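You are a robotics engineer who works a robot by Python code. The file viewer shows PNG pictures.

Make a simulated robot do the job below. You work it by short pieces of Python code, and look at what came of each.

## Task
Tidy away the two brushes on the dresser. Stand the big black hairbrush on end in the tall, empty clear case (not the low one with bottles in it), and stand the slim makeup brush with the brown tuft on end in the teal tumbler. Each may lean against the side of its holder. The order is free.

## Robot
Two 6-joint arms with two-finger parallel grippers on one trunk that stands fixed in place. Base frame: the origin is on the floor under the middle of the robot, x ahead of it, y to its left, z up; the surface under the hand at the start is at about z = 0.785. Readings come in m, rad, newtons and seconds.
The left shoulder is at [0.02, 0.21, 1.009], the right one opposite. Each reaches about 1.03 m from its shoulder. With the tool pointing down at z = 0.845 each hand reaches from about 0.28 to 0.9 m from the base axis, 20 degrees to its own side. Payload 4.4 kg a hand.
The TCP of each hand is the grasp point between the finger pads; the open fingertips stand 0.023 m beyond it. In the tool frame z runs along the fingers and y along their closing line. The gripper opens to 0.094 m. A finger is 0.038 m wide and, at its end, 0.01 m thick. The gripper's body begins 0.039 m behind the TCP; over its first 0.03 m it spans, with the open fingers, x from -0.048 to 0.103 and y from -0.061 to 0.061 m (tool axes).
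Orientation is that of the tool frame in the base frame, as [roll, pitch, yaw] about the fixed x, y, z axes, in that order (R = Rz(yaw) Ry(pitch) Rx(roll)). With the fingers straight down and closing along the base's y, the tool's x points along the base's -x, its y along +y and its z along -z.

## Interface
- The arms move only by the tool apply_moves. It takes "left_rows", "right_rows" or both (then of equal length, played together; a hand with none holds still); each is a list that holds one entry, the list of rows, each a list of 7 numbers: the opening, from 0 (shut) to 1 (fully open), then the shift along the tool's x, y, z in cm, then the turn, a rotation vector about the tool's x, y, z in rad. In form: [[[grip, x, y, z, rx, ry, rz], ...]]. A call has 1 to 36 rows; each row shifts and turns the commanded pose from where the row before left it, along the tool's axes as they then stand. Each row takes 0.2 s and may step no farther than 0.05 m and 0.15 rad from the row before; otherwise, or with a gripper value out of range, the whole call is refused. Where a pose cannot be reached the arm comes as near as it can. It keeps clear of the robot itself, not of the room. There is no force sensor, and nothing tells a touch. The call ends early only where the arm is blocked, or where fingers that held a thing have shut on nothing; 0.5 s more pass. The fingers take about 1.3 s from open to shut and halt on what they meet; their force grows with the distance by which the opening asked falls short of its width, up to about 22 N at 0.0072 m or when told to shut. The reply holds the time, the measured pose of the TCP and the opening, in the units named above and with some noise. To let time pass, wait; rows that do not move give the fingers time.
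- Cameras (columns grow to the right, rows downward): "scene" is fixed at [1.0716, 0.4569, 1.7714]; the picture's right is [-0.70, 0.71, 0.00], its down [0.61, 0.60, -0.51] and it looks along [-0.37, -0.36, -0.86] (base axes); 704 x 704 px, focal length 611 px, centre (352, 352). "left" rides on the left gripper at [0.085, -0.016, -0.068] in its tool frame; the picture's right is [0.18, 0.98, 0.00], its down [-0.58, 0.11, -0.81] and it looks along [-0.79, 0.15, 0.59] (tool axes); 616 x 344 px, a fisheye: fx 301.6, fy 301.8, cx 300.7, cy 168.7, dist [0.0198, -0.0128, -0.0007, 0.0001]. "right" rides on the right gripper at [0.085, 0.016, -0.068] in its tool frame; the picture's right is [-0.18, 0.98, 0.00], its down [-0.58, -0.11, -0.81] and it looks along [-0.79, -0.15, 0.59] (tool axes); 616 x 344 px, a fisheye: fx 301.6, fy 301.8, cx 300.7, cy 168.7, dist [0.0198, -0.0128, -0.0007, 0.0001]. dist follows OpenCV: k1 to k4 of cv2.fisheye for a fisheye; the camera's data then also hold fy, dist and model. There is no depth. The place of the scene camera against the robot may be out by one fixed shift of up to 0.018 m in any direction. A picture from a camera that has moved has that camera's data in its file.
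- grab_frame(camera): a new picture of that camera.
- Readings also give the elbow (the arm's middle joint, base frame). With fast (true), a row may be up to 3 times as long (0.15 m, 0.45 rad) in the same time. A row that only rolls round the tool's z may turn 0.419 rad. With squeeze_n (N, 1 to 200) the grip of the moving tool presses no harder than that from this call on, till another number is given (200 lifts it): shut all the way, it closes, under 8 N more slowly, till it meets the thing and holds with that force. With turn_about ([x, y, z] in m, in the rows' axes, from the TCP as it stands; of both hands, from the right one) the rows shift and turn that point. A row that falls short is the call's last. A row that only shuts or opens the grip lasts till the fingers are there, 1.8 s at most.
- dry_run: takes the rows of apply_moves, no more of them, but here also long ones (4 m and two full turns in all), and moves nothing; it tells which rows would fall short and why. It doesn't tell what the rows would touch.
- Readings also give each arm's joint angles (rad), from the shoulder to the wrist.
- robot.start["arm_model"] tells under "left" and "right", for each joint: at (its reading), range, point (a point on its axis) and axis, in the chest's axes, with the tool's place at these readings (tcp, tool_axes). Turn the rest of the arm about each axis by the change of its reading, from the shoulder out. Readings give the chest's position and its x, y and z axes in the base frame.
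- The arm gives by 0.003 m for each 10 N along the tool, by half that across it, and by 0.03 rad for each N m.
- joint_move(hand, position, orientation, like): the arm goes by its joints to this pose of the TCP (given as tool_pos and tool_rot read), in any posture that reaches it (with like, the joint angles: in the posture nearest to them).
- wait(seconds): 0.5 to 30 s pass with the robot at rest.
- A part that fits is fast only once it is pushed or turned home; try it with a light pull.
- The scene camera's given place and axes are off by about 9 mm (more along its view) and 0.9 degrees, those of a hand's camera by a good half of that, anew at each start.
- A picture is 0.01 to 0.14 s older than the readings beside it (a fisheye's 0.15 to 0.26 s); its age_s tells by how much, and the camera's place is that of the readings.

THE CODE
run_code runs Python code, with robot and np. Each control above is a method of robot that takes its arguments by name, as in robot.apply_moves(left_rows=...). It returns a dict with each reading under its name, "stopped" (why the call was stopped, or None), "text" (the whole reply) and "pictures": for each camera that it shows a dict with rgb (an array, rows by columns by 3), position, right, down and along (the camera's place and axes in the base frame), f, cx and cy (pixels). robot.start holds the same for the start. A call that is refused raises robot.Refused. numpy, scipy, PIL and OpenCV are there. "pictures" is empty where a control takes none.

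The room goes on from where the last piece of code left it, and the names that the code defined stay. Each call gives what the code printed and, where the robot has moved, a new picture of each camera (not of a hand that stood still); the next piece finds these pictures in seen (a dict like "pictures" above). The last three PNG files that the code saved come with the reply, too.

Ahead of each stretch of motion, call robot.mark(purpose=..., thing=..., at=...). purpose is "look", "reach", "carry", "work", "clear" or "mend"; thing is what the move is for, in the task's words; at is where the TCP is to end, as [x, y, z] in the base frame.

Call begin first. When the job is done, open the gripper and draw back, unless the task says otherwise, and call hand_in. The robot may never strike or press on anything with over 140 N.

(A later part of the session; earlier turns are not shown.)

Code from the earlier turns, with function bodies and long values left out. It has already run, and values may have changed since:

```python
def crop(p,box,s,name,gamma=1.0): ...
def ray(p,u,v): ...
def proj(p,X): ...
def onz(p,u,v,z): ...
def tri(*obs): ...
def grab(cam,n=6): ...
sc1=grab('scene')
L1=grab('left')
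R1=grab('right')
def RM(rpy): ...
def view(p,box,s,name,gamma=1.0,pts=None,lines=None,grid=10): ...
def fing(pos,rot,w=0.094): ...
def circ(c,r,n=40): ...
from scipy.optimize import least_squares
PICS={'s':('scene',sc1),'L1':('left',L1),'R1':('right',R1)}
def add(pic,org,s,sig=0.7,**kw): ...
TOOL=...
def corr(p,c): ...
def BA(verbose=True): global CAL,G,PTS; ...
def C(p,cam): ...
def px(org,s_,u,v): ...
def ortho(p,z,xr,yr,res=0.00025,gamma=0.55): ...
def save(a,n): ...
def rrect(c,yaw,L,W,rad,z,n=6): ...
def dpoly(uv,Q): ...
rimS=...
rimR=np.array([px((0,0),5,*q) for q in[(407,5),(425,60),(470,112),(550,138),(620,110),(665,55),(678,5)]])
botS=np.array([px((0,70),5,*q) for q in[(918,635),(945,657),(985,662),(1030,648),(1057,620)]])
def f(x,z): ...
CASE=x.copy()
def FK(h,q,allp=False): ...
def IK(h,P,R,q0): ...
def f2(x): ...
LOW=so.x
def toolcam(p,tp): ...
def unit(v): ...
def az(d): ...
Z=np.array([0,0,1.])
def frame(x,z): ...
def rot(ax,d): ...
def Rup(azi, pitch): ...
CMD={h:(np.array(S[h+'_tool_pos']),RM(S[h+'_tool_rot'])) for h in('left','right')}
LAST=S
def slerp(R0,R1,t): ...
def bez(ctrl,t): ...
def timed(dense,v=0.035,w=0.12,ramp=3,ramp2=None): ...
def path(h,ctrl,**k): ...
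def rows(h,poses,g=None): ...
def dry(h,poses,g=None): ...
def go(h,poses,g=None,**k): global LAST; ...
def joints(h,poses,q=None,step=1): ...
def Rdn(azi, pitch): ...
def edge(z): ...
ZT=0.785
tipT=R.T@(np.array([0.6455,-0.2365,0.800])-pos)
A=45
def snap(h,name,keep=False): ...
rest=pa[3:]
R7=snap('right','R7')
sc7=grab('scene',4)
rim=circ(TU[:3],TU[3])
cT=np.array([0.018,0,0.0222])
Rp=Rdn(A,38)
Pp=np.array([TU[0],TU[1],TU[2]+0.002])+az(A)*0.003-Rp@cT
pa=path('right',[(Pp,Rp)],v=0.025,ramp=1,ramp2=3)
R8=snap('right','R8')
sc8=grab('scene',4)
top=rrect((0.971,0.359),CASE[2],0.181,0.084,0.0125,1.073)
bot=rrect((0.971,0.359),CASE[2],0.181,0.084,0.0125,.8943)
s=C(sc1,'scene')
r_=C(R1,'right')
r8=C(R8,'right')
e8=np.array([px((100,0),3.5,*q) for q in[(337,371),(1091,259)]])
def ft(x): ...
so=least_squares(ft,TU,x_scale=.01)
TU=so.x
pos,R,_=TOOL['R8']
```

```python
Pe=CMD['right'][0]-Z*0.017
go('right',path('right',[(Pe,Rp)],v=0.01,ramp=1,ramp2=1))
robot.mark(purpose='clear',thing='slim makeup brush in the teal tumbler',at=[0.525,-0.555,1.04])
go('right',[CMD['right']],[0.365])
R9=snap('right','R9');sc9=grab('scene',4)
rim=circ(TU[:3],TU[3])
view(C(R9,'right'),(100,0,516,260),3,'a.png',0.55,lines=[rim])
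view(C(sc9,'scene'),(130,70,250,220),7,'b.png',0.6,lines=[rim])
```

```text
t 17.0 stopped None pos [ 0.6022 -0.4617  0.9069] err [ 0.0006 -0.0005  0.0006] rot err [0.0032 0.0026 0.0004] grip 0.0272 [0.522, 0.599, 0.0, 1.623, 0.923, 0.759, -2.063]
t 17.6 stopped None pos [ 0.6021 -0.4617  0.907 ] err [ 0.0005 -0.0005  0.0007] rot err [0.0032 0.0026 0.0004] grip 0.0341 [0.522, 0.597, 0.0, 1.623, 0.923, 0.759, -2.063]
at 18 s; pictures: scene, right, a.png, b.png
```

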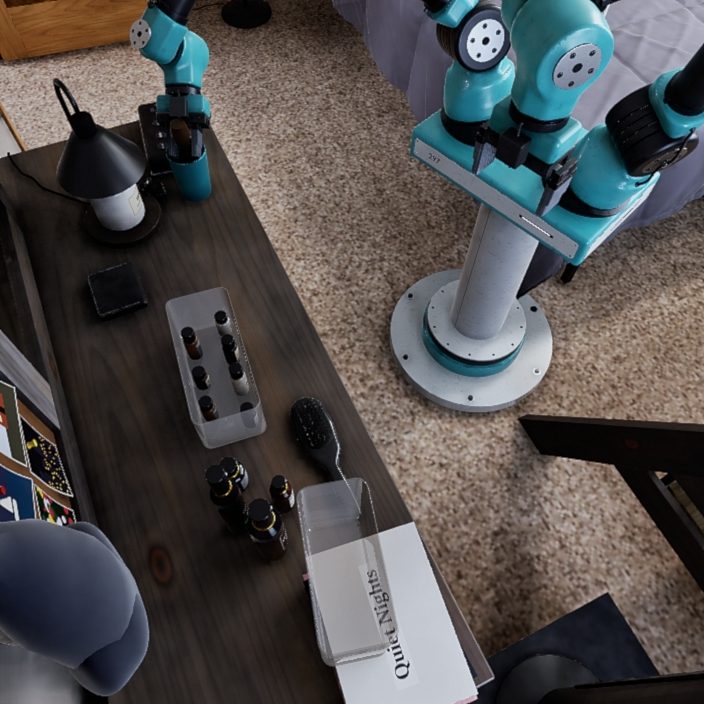

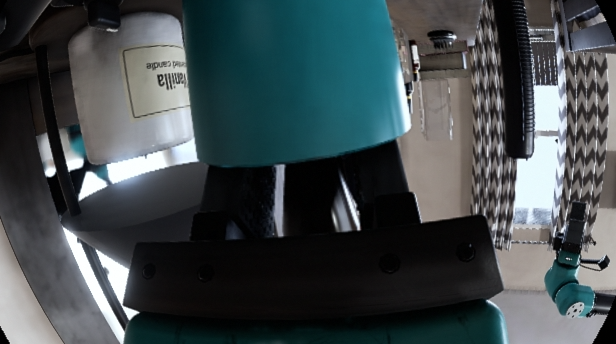

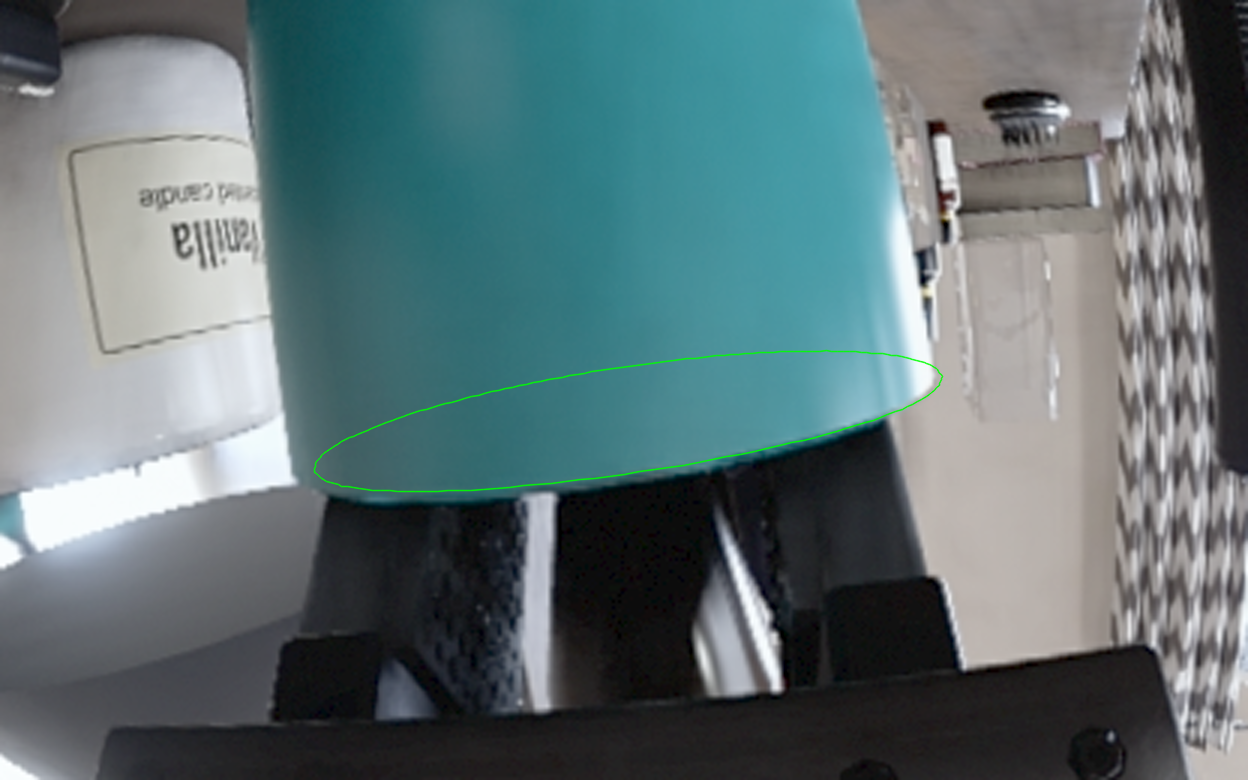

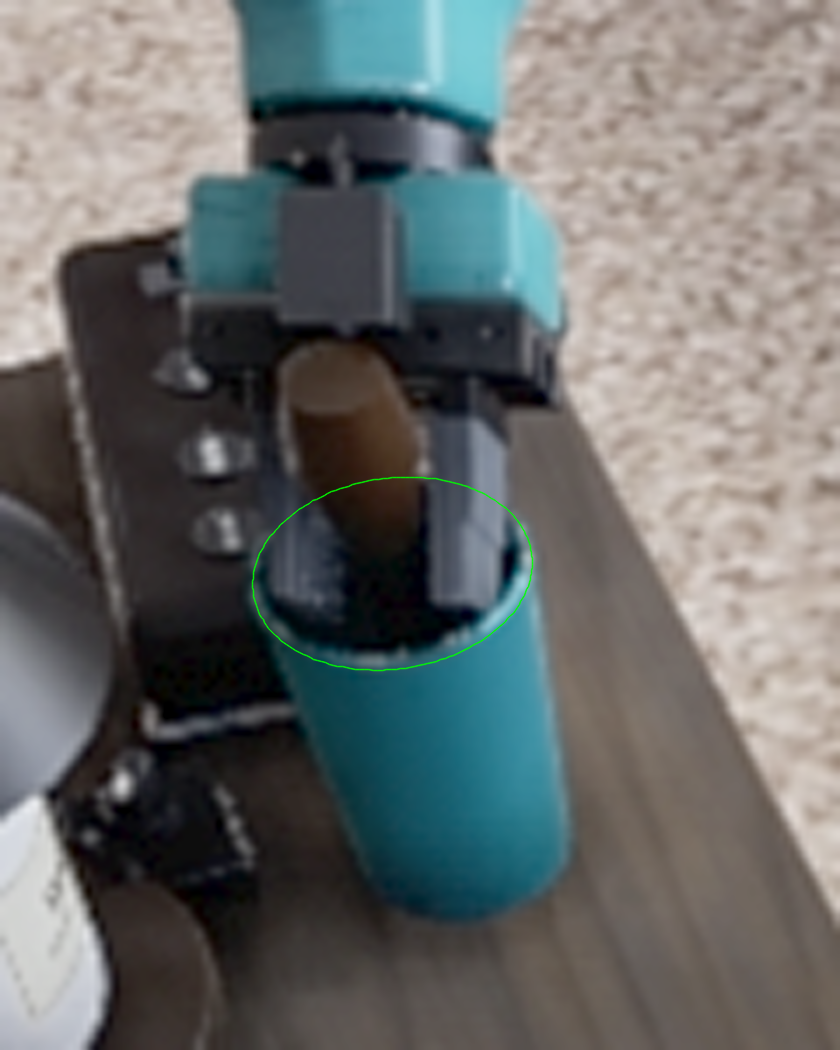

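```python
p0=CMD['right'];Rr=Rdn(58,43);Pr=np.array([0.525,-0.555,1.04])
dirn=unit(-az(A)+Z*1.05)
pa=path('right',[(p0[0]+dirn*0.05,Rp),(p0[0]+dirn*0.10,Rp),(Pr,Rr)],v=0.03,ramp=4,ramp2=2)
ds=[np.linalg.norm(p-p0[0]) for p,_ in pa]
gs=[0.365 if d<0.03 else min(1,0.365+(d-0.02)*5) for d in ds];print(np.round(ds,3),np.round(gs,2))
go('right',pa,gs)
R10=snap('right','R10');sc10=grab('scene',5);L1b=grab('left',4)
view(C(sc10,'scene'),(130,70,250,220),6,'b.png',0.6,lines=[rim])
s=C(sc10,'scene');l=C(L1b,'left')
save(np.vstack([ortho(p,0.796,(0.75,0.91),(0.04,0.32),res=0.0003) for p in (s,l,r_)]),'a.png')
```

```text
[0.005 0.015 0.031 0.052 0.077 0.103 0.129 0.155 0.172 0.18 ] [0.36 0.36 0.42 0.52 0.65 0.78 0.91 1.   1.   1.  ]
t 20.2 stopped None pos [ 0.5263 -0.5539  1.0395] err [ 0.0013  0.0011 -0.0005] rot err [0.0001 0.0045 0.0034] grip 0.094 [0.606, 0.403, 0.0, 1.489, 0.579, 1.18, -1.901]
at 20 s; pictures: scene, right, b.png, a.png
```

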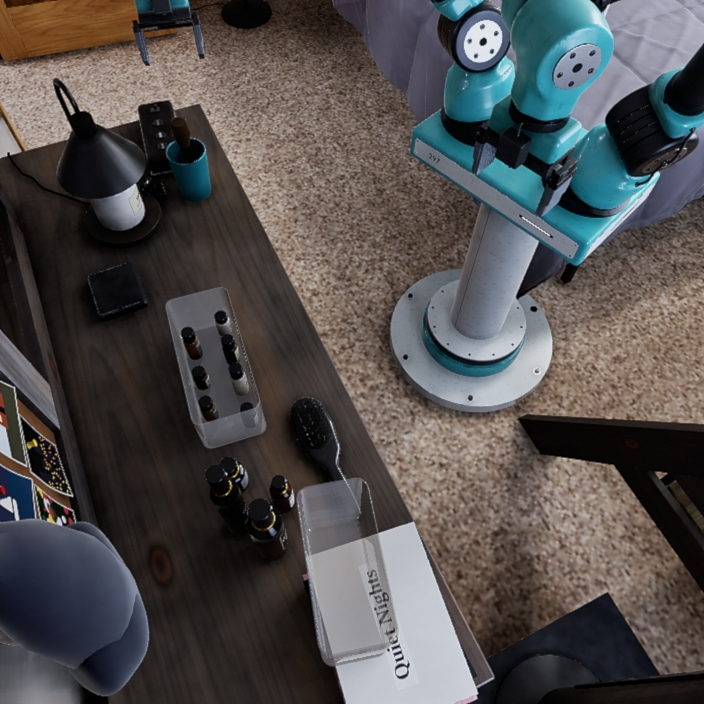

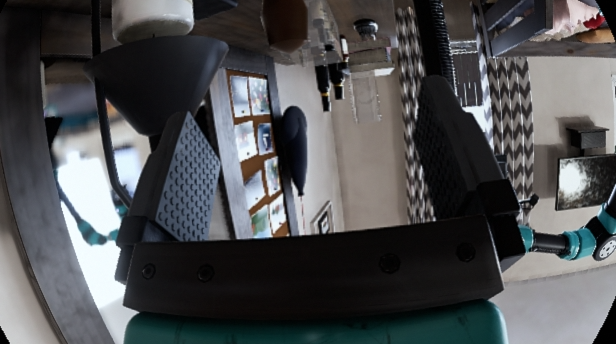

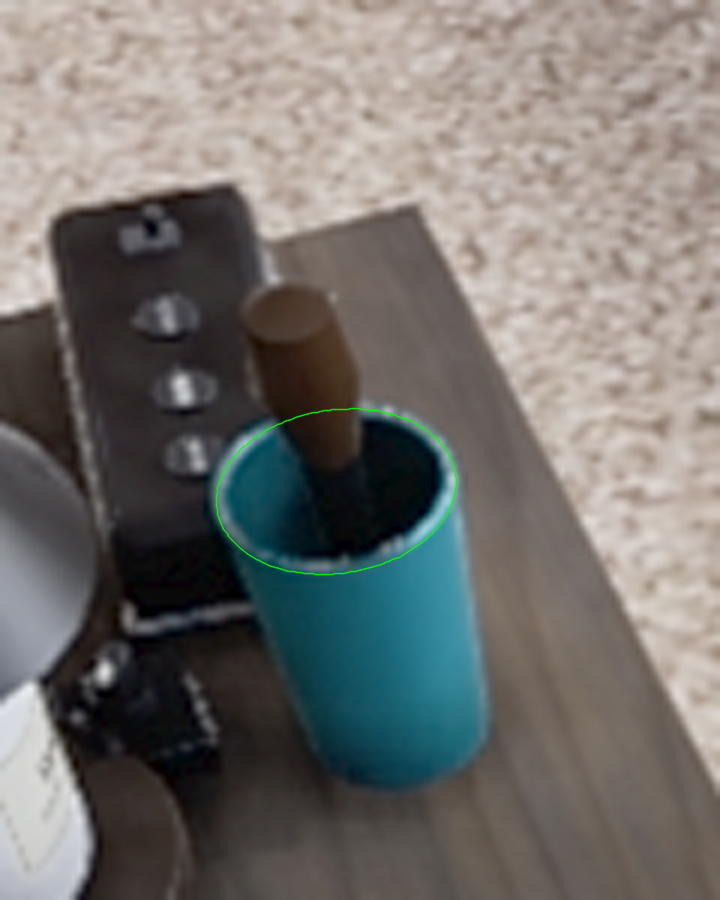

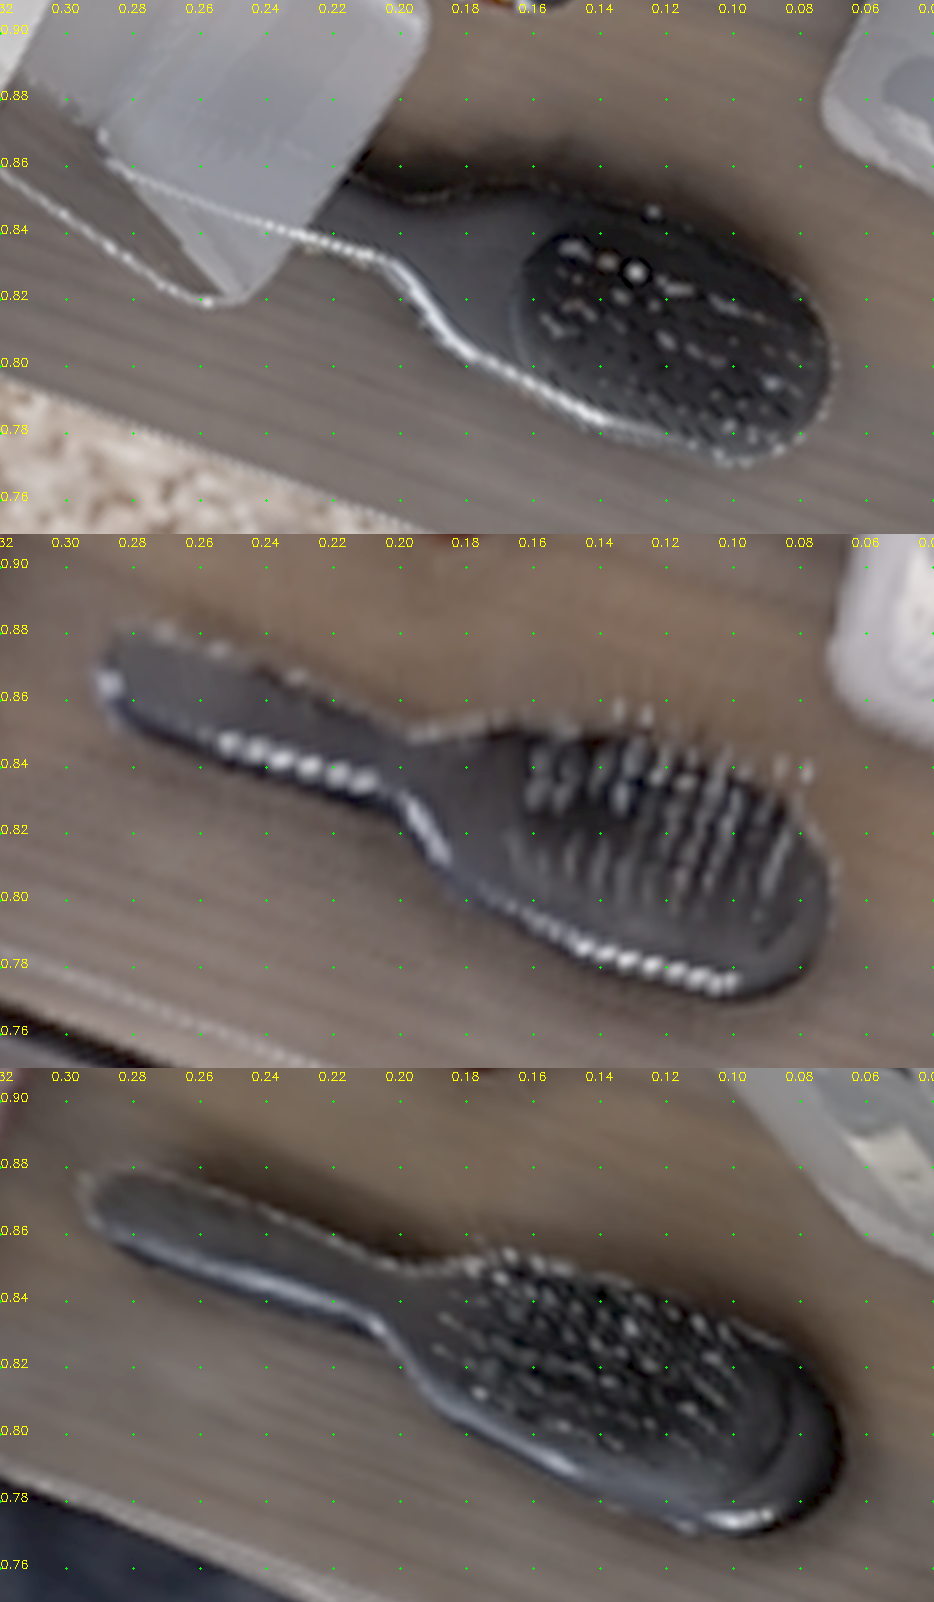

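```python
ha=71.7;E=np.array([0.797,0.069,ZT])
Rg=Rup(ha+180,95)
cl=np.array([-0.018,0,0.0222])  # pad corner on the handle side
Pg=E+az(ha)*0.048+Z*(0.002+0.0032)-Rg@cl;print(Pg,Rg)
Ppre=Pg-Rg[:,2]*0.075
pa=path('left',[(Ppre+np.array([-0.02,0,0.16]),Rg),(Ppre,Rg)],v=0.04)
q=joints('left',pa+[(Pg,Rg)],step=3);dry('left',pa)
```

```text
[0.8058 0.0957 0.8107] [[-0.3128 -0.9494  0.0274]
 [-0.9458  0.314   0.0827]
 [-0.0872  0.     -0.9962]]
0 [0.5   0.194 1.202] [-0.42  0.2   0.    1.83 -0.33  1.28  0.58] 0.0
3 [0.561 0.172 1.166] [-0.4   0.35  0.    1.73 -0.37  1.21  0.84] 0.0
6 [0.643 0.142 1.11 ] [-0.36  0.57  0.    1.56 -0.41  1.16  1.19] 0.0
9 [0.725 0.113 1.036] [-0.33  0.81  0.    1.33 -0.44  1.15  1.51] 0.0
12 [0.789 0.093 0.941] [-0.29  1.05  0.    1.09 -0.46  1.15  1.72] 0.0
15 [0.804 0.09  0.885] [-0.26  1.15  0.    1.03 -0.48  1.11  1.76] 0.0
16 [0.806 0.096 0.811] [-0.22  1.23  0.    1.04 -0.51  1.01  1.78] 0.0
16 rows: every row is in reach
at 20 s; pictures: scene
```

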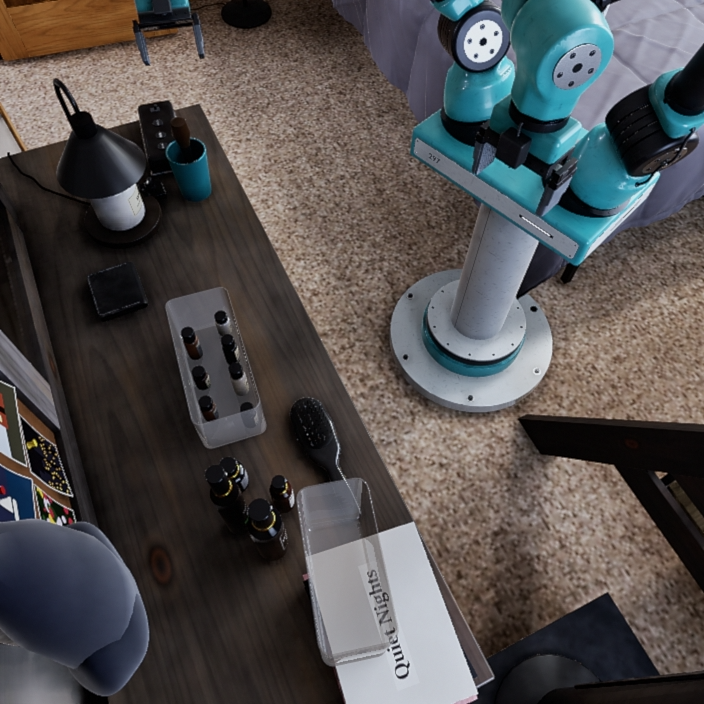

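```python
robot.mark(purpose='reach',thing='big black hairbrush',at=Pg.tolist())
go('left',pa,0.88)
L2=snap('left','L2',True);sc2=grab('scene',4);Rb=grab('right',4)
l2=C(L2,'left')
low=rrect(LOW[:2],LOW[2],LOW[3],LOW[4],.012,LOW[5])
view(l2,(0,0,616,344),2.5,'a.png',0.55,lines=fing(Pg,Rg,0.082)+[low],pts=[PTS['pk1'],PTS['pk2'],PTS['cred']])
save(ortho(l2,0.796,(0.74,0.92),(0.04,0.32),res=0.0002),'b.png')
view(C(Rb,'right'),(300,0,430,140),7,'c.png',0.7,lines=fing(*TOOL['L2']))
```

```text
t 24.0 stopped None pos [0.805  0.0885 0.8862] err [ 0.0012 -0.001   0.0007] rot err [-0.0017 -0.0011  0.0001] grip 0.0822 [-0.264, 1.15, 0.0, 1.025, -0.476, 1.107, 1.754]
at 24 s; pictures: scene, left, a.png, b.png, c.png
```

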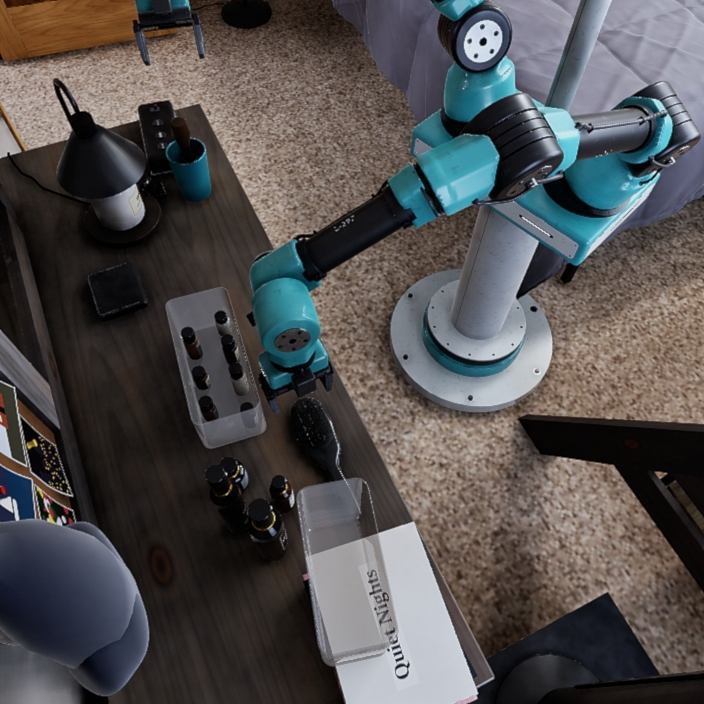

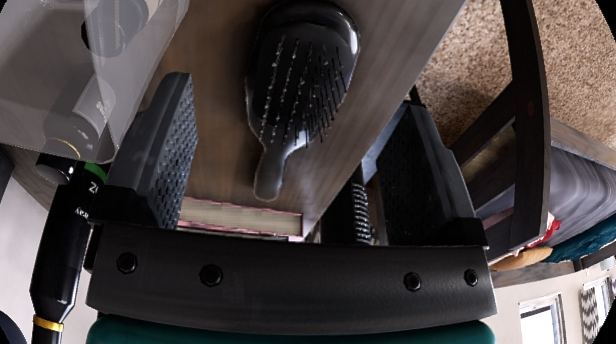

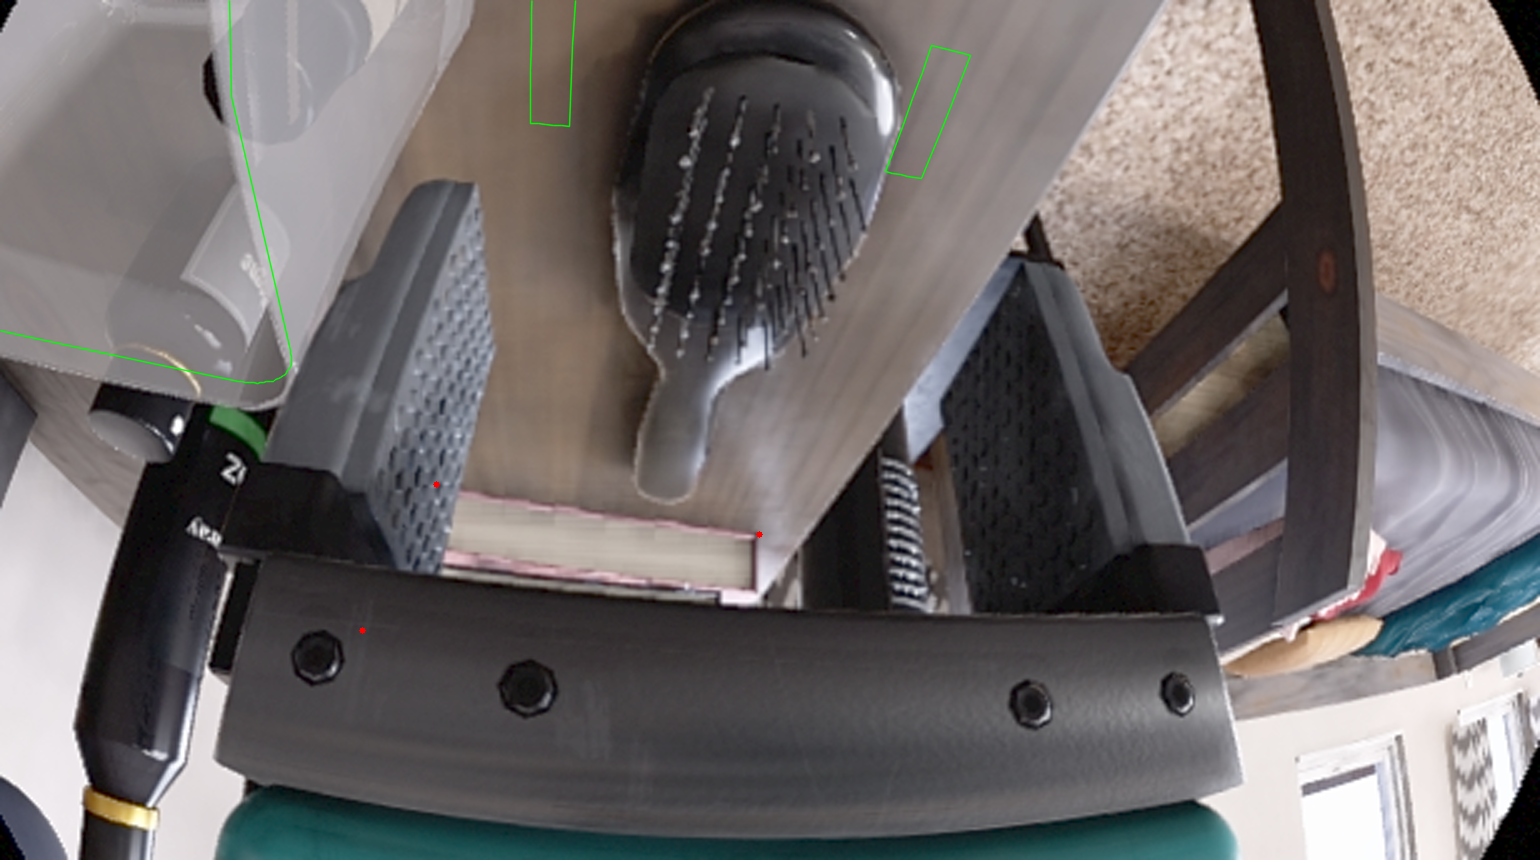

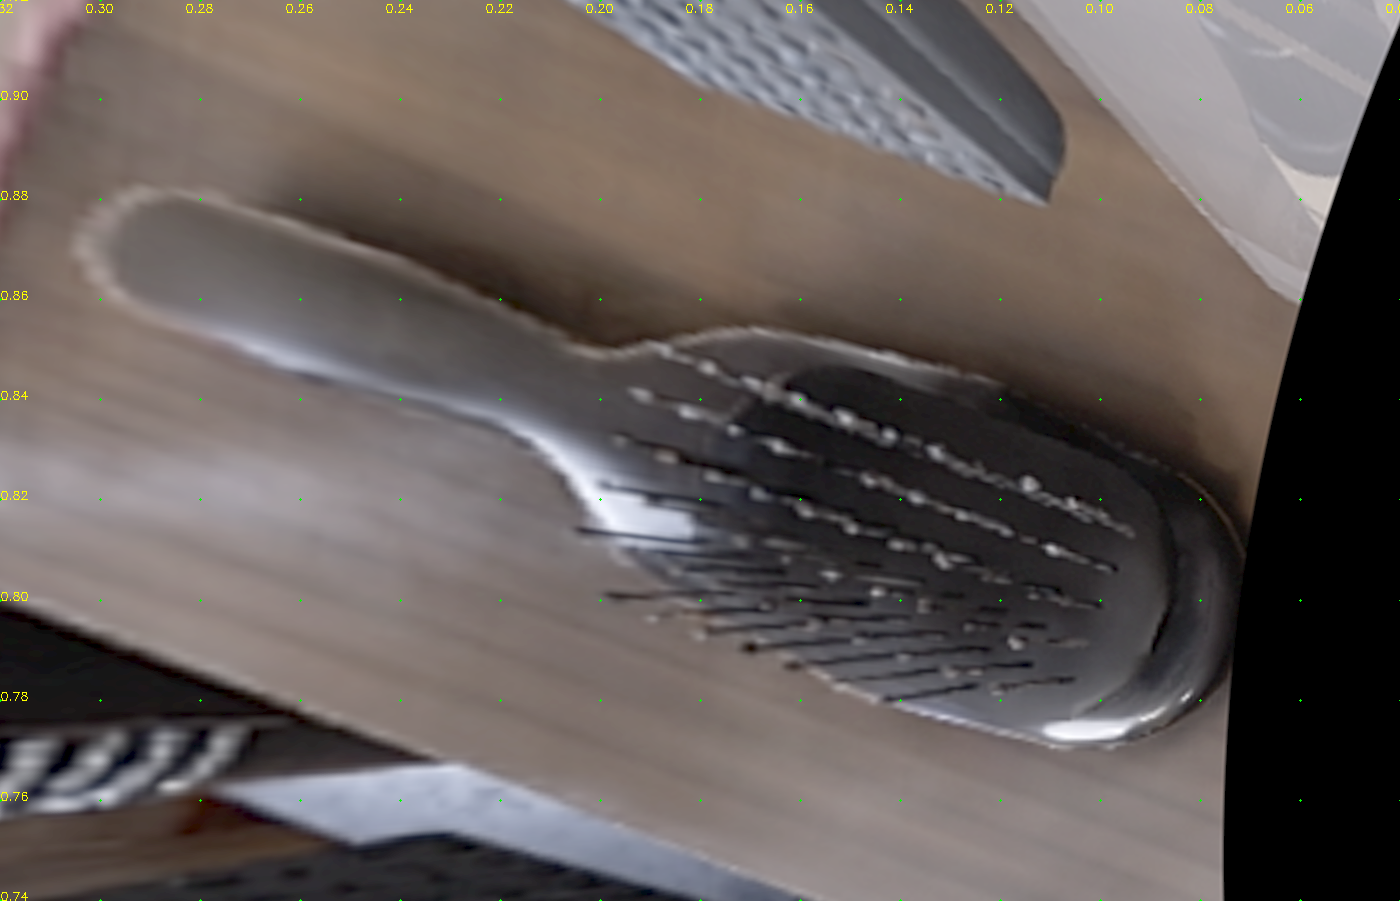

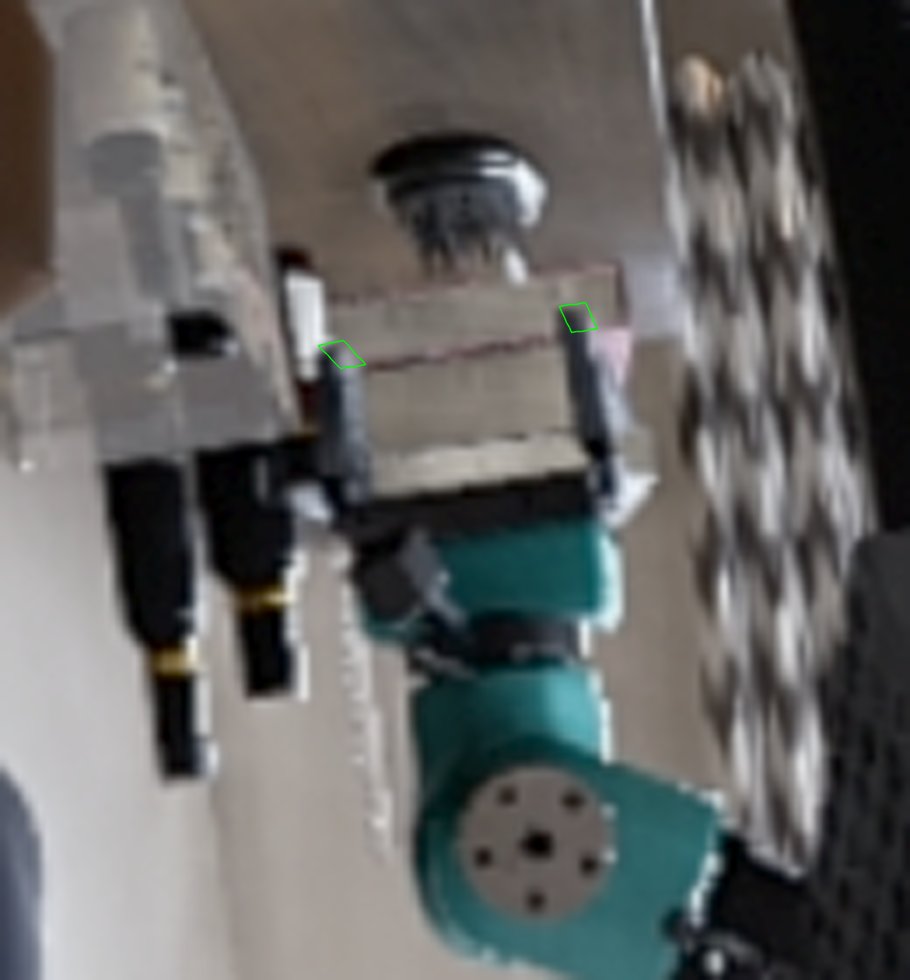

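```python
ha=70.7;E=np.array([0.791,0.0716,ZT])
Rg=Rup(ha+180,95)
Pg=E+az(ha)*0.047+Z*(0.002+0.0032)-Rg@cl+np.array([-0.0005,0.0005,0]);print(Pg)
robot.mark(purpose='reach',thing='big black hairbrush',at=Pg.tolist())
pa=path('left',[(Pg-Rg[:,2]*0.05,Rg),(Pg,Rg)],v=0.022,ramp=1,ramp2=3)
go('left',pa)
L3=snap('left','L3');Rb=grab('right',4)
l3=C(L3,'left')
view(l3,(100,0,516,260),3,'a.png',0.5)
view(C(Rb,'right'),(330,0,410,70),10,'c.png',0.7,lines=fing(*TOOL['L3']))
```

```text
[0.7995 0.0977 0.8107]
t 25.6 stopped None pos [0.8007 0.0972 0.8114] err [ 0.0012 -0.0005  0.0007] rot err [-0.0019  0.0013 -0.0013] grip 0.0822 [-0.222, 1.215, 0.0, 1.079, -0.518, 0.986, 1.77]
at 26 s; pictures: scene, left, a.png, c.png
```

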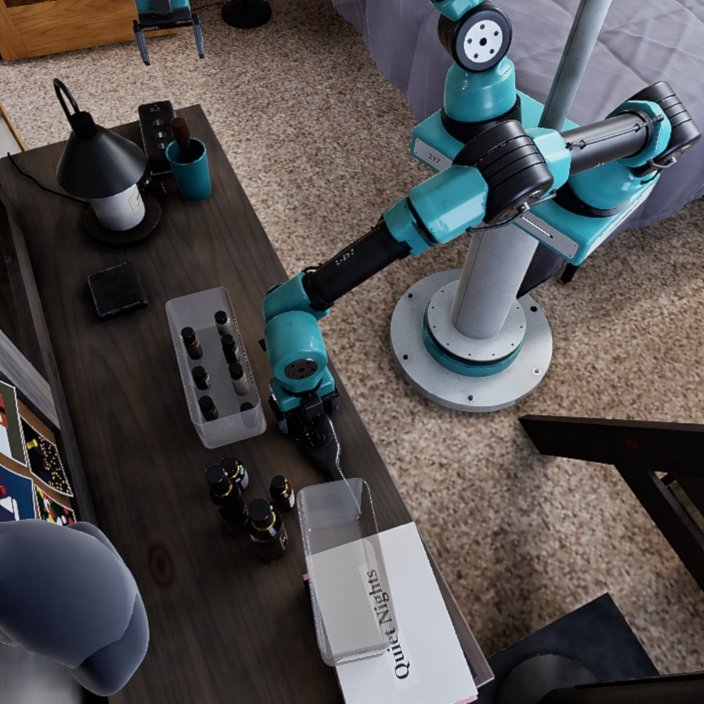

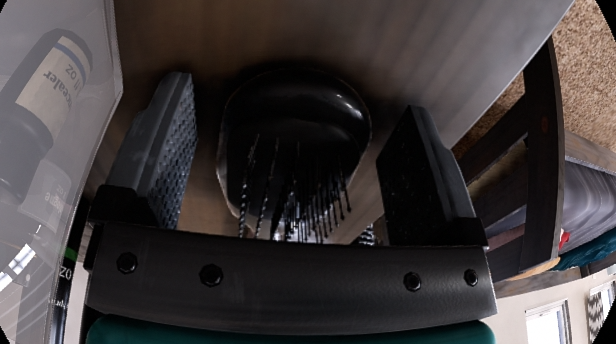

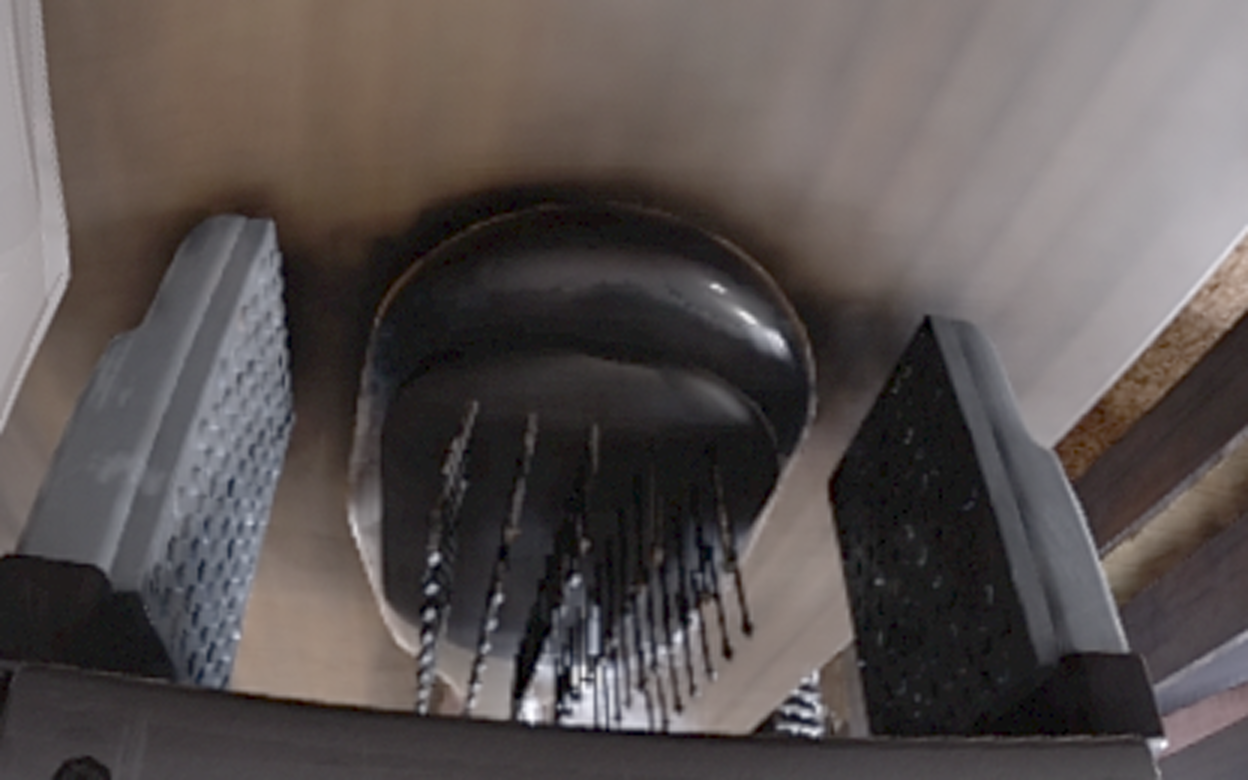

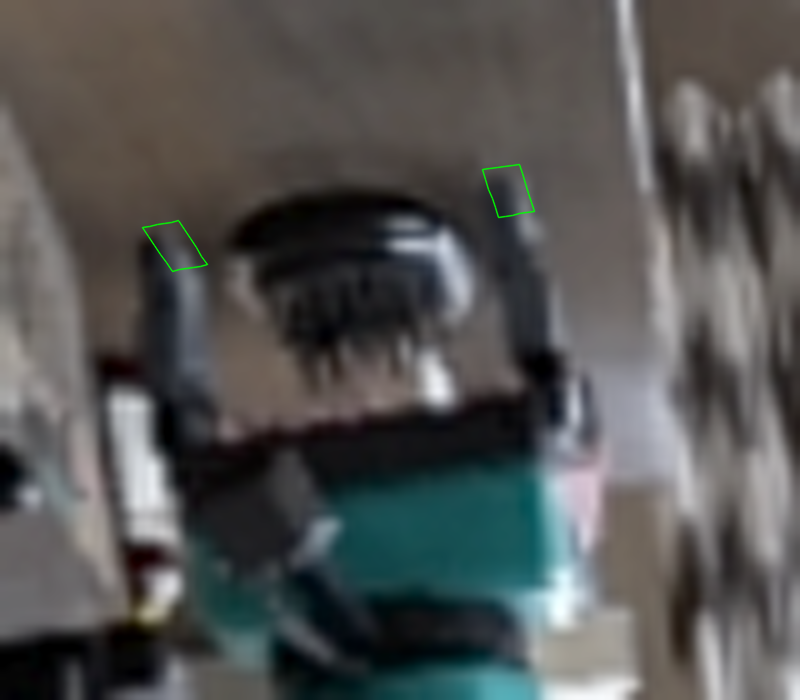

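```python
go('left',[CMD['left']],[0])
L4=snap('left','L4');Rb=grab('right',4);sc4=grab('scene',4)
view(C(L4,'left'),(100,0,516,260),3,'a.png',0.5)
view(C(Rb,'right'),(330,0,410,70),10,'c.png',0.7,lines=fing(*TOOL['L4']))
save(ortho(C(sc4,'scene'),0.796,(0.75,0.91),(0.04,0.32),res=0.0003),'b.png')
```

```text
t 26.7 stopped None pos [0.8007 0.0972 0.8115] err [ 0.0012 -0.0005  0.0008] rot err [-0.0023  0.0002 -0.0014] grip 0.063 [-0.222, 1.215, 0.0, 1.079, -0.518, 0.984, 1.77]
at 27 s; pictures: scene, left, a.png, c.png, b.png
```

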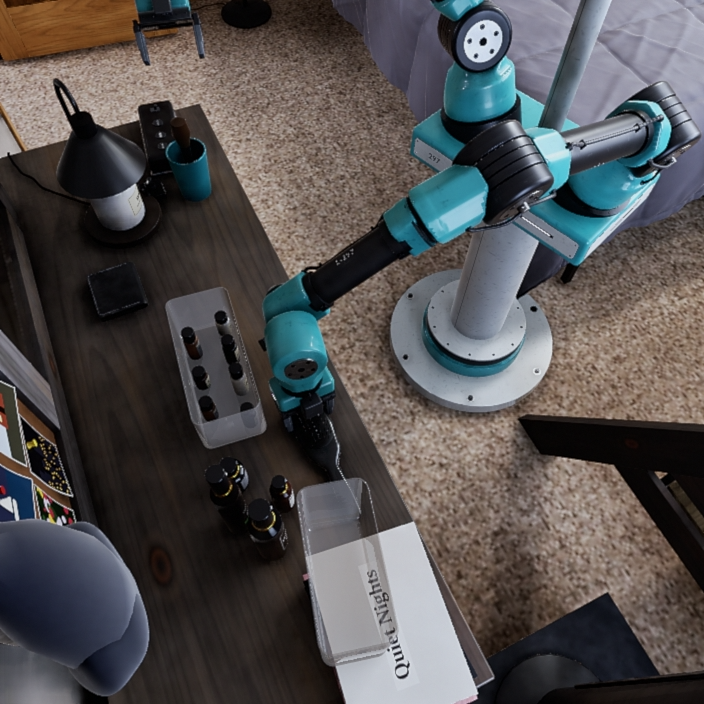

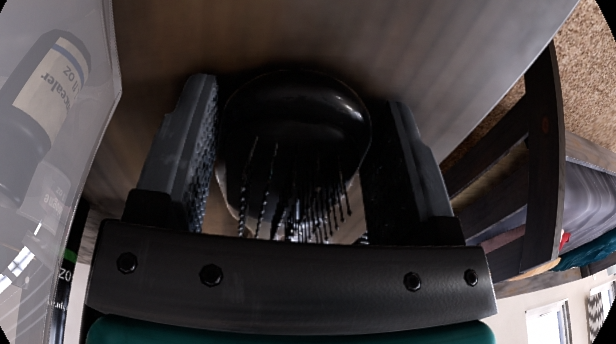

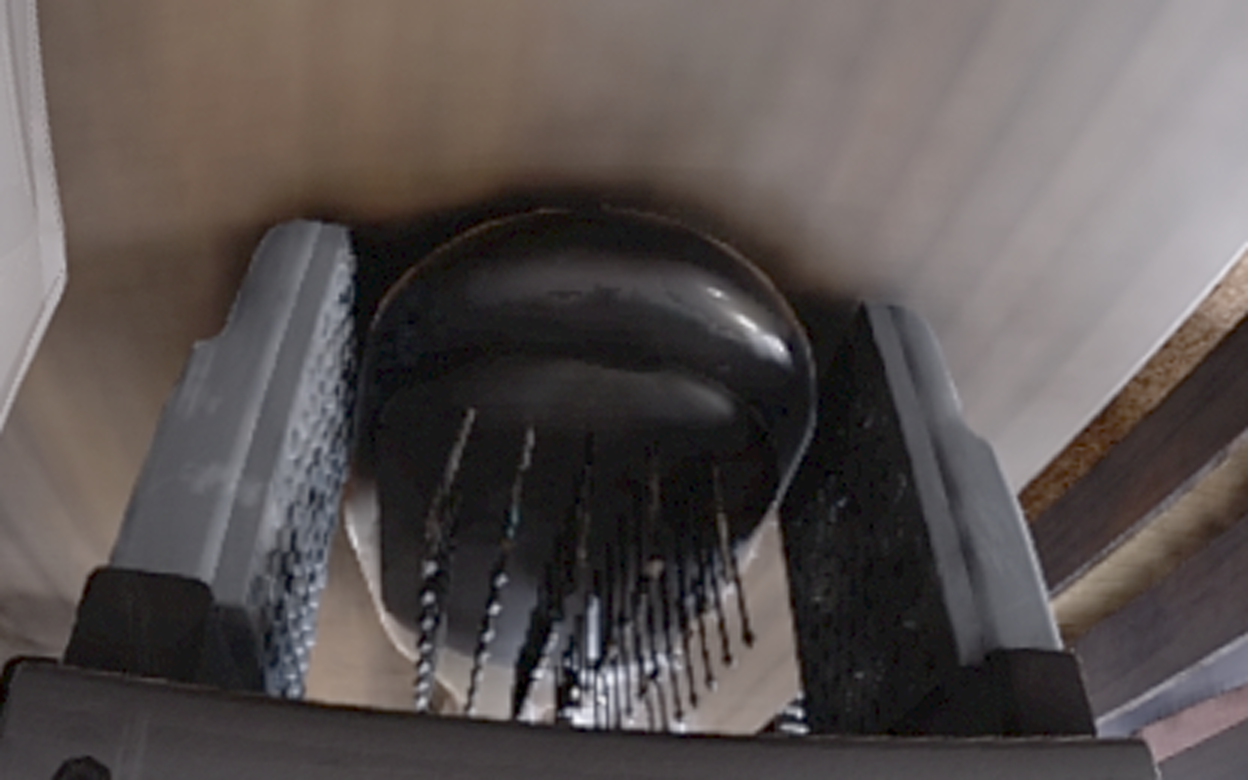

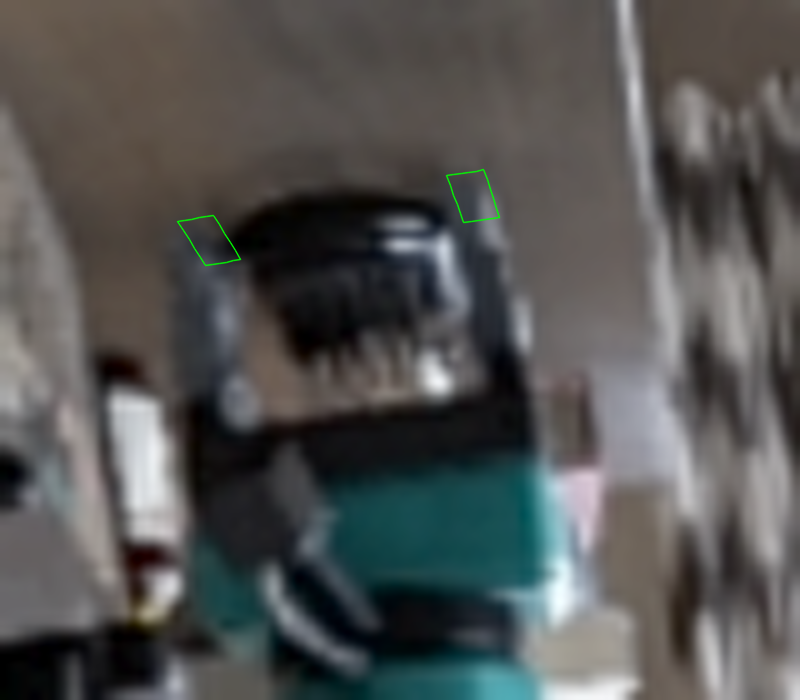

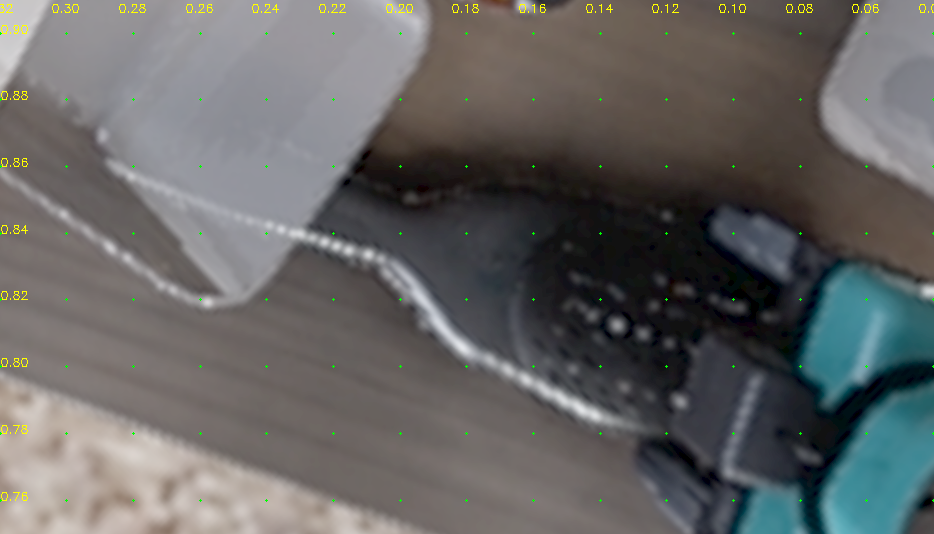

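```python
s=C(sc1,'scene')
so=least_squares(f,[.97,.36,1.0,.18,.08,.012],args=(1.073,),x_scale=.01);CASE=so.x;print(CASE)
ZR=1.073;ZF=0.897
cc=np.array([CASE[0],CASE[1],0]);el=az(np.degrees(CASE[2]));ew=az(np.degrees(CASE[2])-90)
def cf(P): P=np.array(P)-cc;return np.stack([P@el,P@ew,P[...,2]],-1)
def cw(l_,w_,z): return cc+el*l_+ew*w_+Z*z
def dcase(P):
    c=cf(P);return np.linalg.norm(np.maximum(np.c_[np.abs(c[:,0])-CASE[3]/2,np.abs(c[:,1])-CASE[4]/2,np.abs(c[:,2]-.9835)-.09],0),axis=1).min()
pos,R,_=TOOL['L4']
footT=R.T@(np.array([0.871,0.290,0.800])-pos);topT=R.T@(np.array([0.791,0.072,0.796])-pos);print(footT,topT)
Rh=Rup(-22,7);Ph=cw(-0.032,0.0,ZR+0.022)-Rh@footT;print(Ph)
p0=CMD['left']
pa=path('left',[(p0[0]+np.array([-0.04,0,0.16]),Rg),(np.array([0.66,0.10,1.25]),Rup(-70,15)),(Ph+np.array([-0.10,-0.05,0.05]),Rup(-30,5)),(Ph,Rh)],v=0.04,w=0.12,ramp=3)
q=LAST['left_joint angles']
for p,R in pa:
    q,e=IK('left',p,R,q);B=np.linspace(p+R@footT,p+R@topT,12);print(p.round(3),B[0].round(3),round(dcase(B),3),q.round(2),round(e,4))
dry('left',pa)
```

```text
[0.9713 0.3585 0.9629 0.1805 0.084  0.0125]
[-0.2035 -0.0023  0.0289] [0.0282 0.0008 0.0132]
[0.9485 0.3315 1.3005]
[0.797 0.098 0.82 ] [0.867 0.291 0.809] 0.089 [-0.23  1.19  0.    1.1  -0.52  0.99  1.78] 0.0
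[0.792 0.098 0.839] [0.861 0.291 0.825] 0.075 [-0.23  1.16  0.    1.13 -0.5   0.99  1.78] 0.0
[0.785 0.098 0.867] [0.851 0.292 0.846] 0.061 [-0.24  1.1   0.    1.16 -0.46  0.99  1.77] 0.0
[0.775 0.099 0.904] [0.835 0.293 0.87 ] 0.058 [-0.25  1.03  0.    1.19 -0.37  0.99  1.75] 0.0
[0.767 0.102 0.942] [0.819 0.294 0.89 ] 0.068 [-0.25  0.96  0.    1.22 -0.27  0.99  1.72] 0.0
[0.759 0.105 0.978] [0.803 0.293 0.907] 0.084 [-0.24  0.89  0.    1.23 -0.16  0.99  1.7 ] 0.0
[0.754 0.11  1.011] [0.789 0.291 0.921] 0.098 [-0.23  0.84  0.    1.23 -0.05  0.99  1.68] 0.0
[0.751 0.115 1.042] [0.777 0.288 0.934] 0.11 [-0.22  0.79  0.    1.23  0.06  0.99  1.66] 0.0
[0.749 0.121 1.071] [0.768 0.284 0.947] 0.12 [-0.21  0.75  0.    1.22  0.16  0.99  1.65] 0.0
[0.748 0.128 1.098] [0.76  0.279 0.959] 0.128 [-0.19  0.71  0.    1.21  0.26  0.98  1.65] 0.0
[0.75  0.136 1.125] [0.756 0.274 0.972] 0.134 [-0.17  0.67  0.    1.2   0.35  0.97  1.65] 0.0
[0.752 0.146 1.15 ] [0.754 0.268 0.986] 0.137 [-0.15  0.65  0.    1.18  0.44  0.95  1.65] 0.0
[0.757 0.156 1.175] [0.755 0.263 1.   ] 0.138 [-0.13  0.62  0.    1.17  0.53  0.93  1.66] 0.0
[0.764 0.168 1.199] [0.759 0.259 1.014] 0.136 [-0.11  0.6   0.    1.14  0.61  0.91  1.67] 0.0
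[0.773 0.182 1.221] [0.767 0.256 1.03 ] 0.13 [-0.09  0.59  0.    1.12  0.69  0.88  1.68] 0.0
[0.785 0.197 1.243] [0.778 0.255 1.046] 0.12 [-0.07  0.59  0.    1.08  0.75  0.84  1.7 ] 0.0
[0.8   0.214 1.263] [0.794 0.256 1.062] 0.105 [-0.05  0.59  0.    1.04  0.81  0.8   1.73] 0.0
[0.818 0.233 1.281] [0.815 0.261 1.078] 0.085 [-0.04  0.61  0.    0.97  0.85  0.75  1.77] 0.0
[0.842 0.255 1.297] [0.841 0.271 1.092] 0.06 [-0.02  0.64  0.    0.88  0.85  0.69  1.84] 0.0
[0.87  0.279 1.308] [0.873 0.286 1.102] 0.039 [-0.01  0.7   0.    0.76  0.82  0.64  1.93] 0.0
[0.901 0.302 1.311] [0.905 0.304 1.106] 0.032 [-0.    0.79  0.    0.6   0.73  0.62  2.06] 0.0
[0.924 0.318 1.309] [0.93  0.318 1.103] 0.03 [0.   0.88 0.   0.41 0.62 0.64 2.19] 0.0
[0.941 0.327 1.304] [0.945 0.328 1.099] 0.025 [0.   1.04 0.   0.1  0.49 0.75 2.35] 0.0004
[0.949 0.331 1.3  ] [0.953 0.332 1.095] 0.021 [0.01 1.05 0.   0.1  0.48 0.73 2.35] 0.0057
24 rows: left hand would fall short: row 24 (row 24: the arm is stretched; short by 0.01 m and 0.017 rad; another posture of the arm reaches the last pose)
at 27 s; pictures: scene
```

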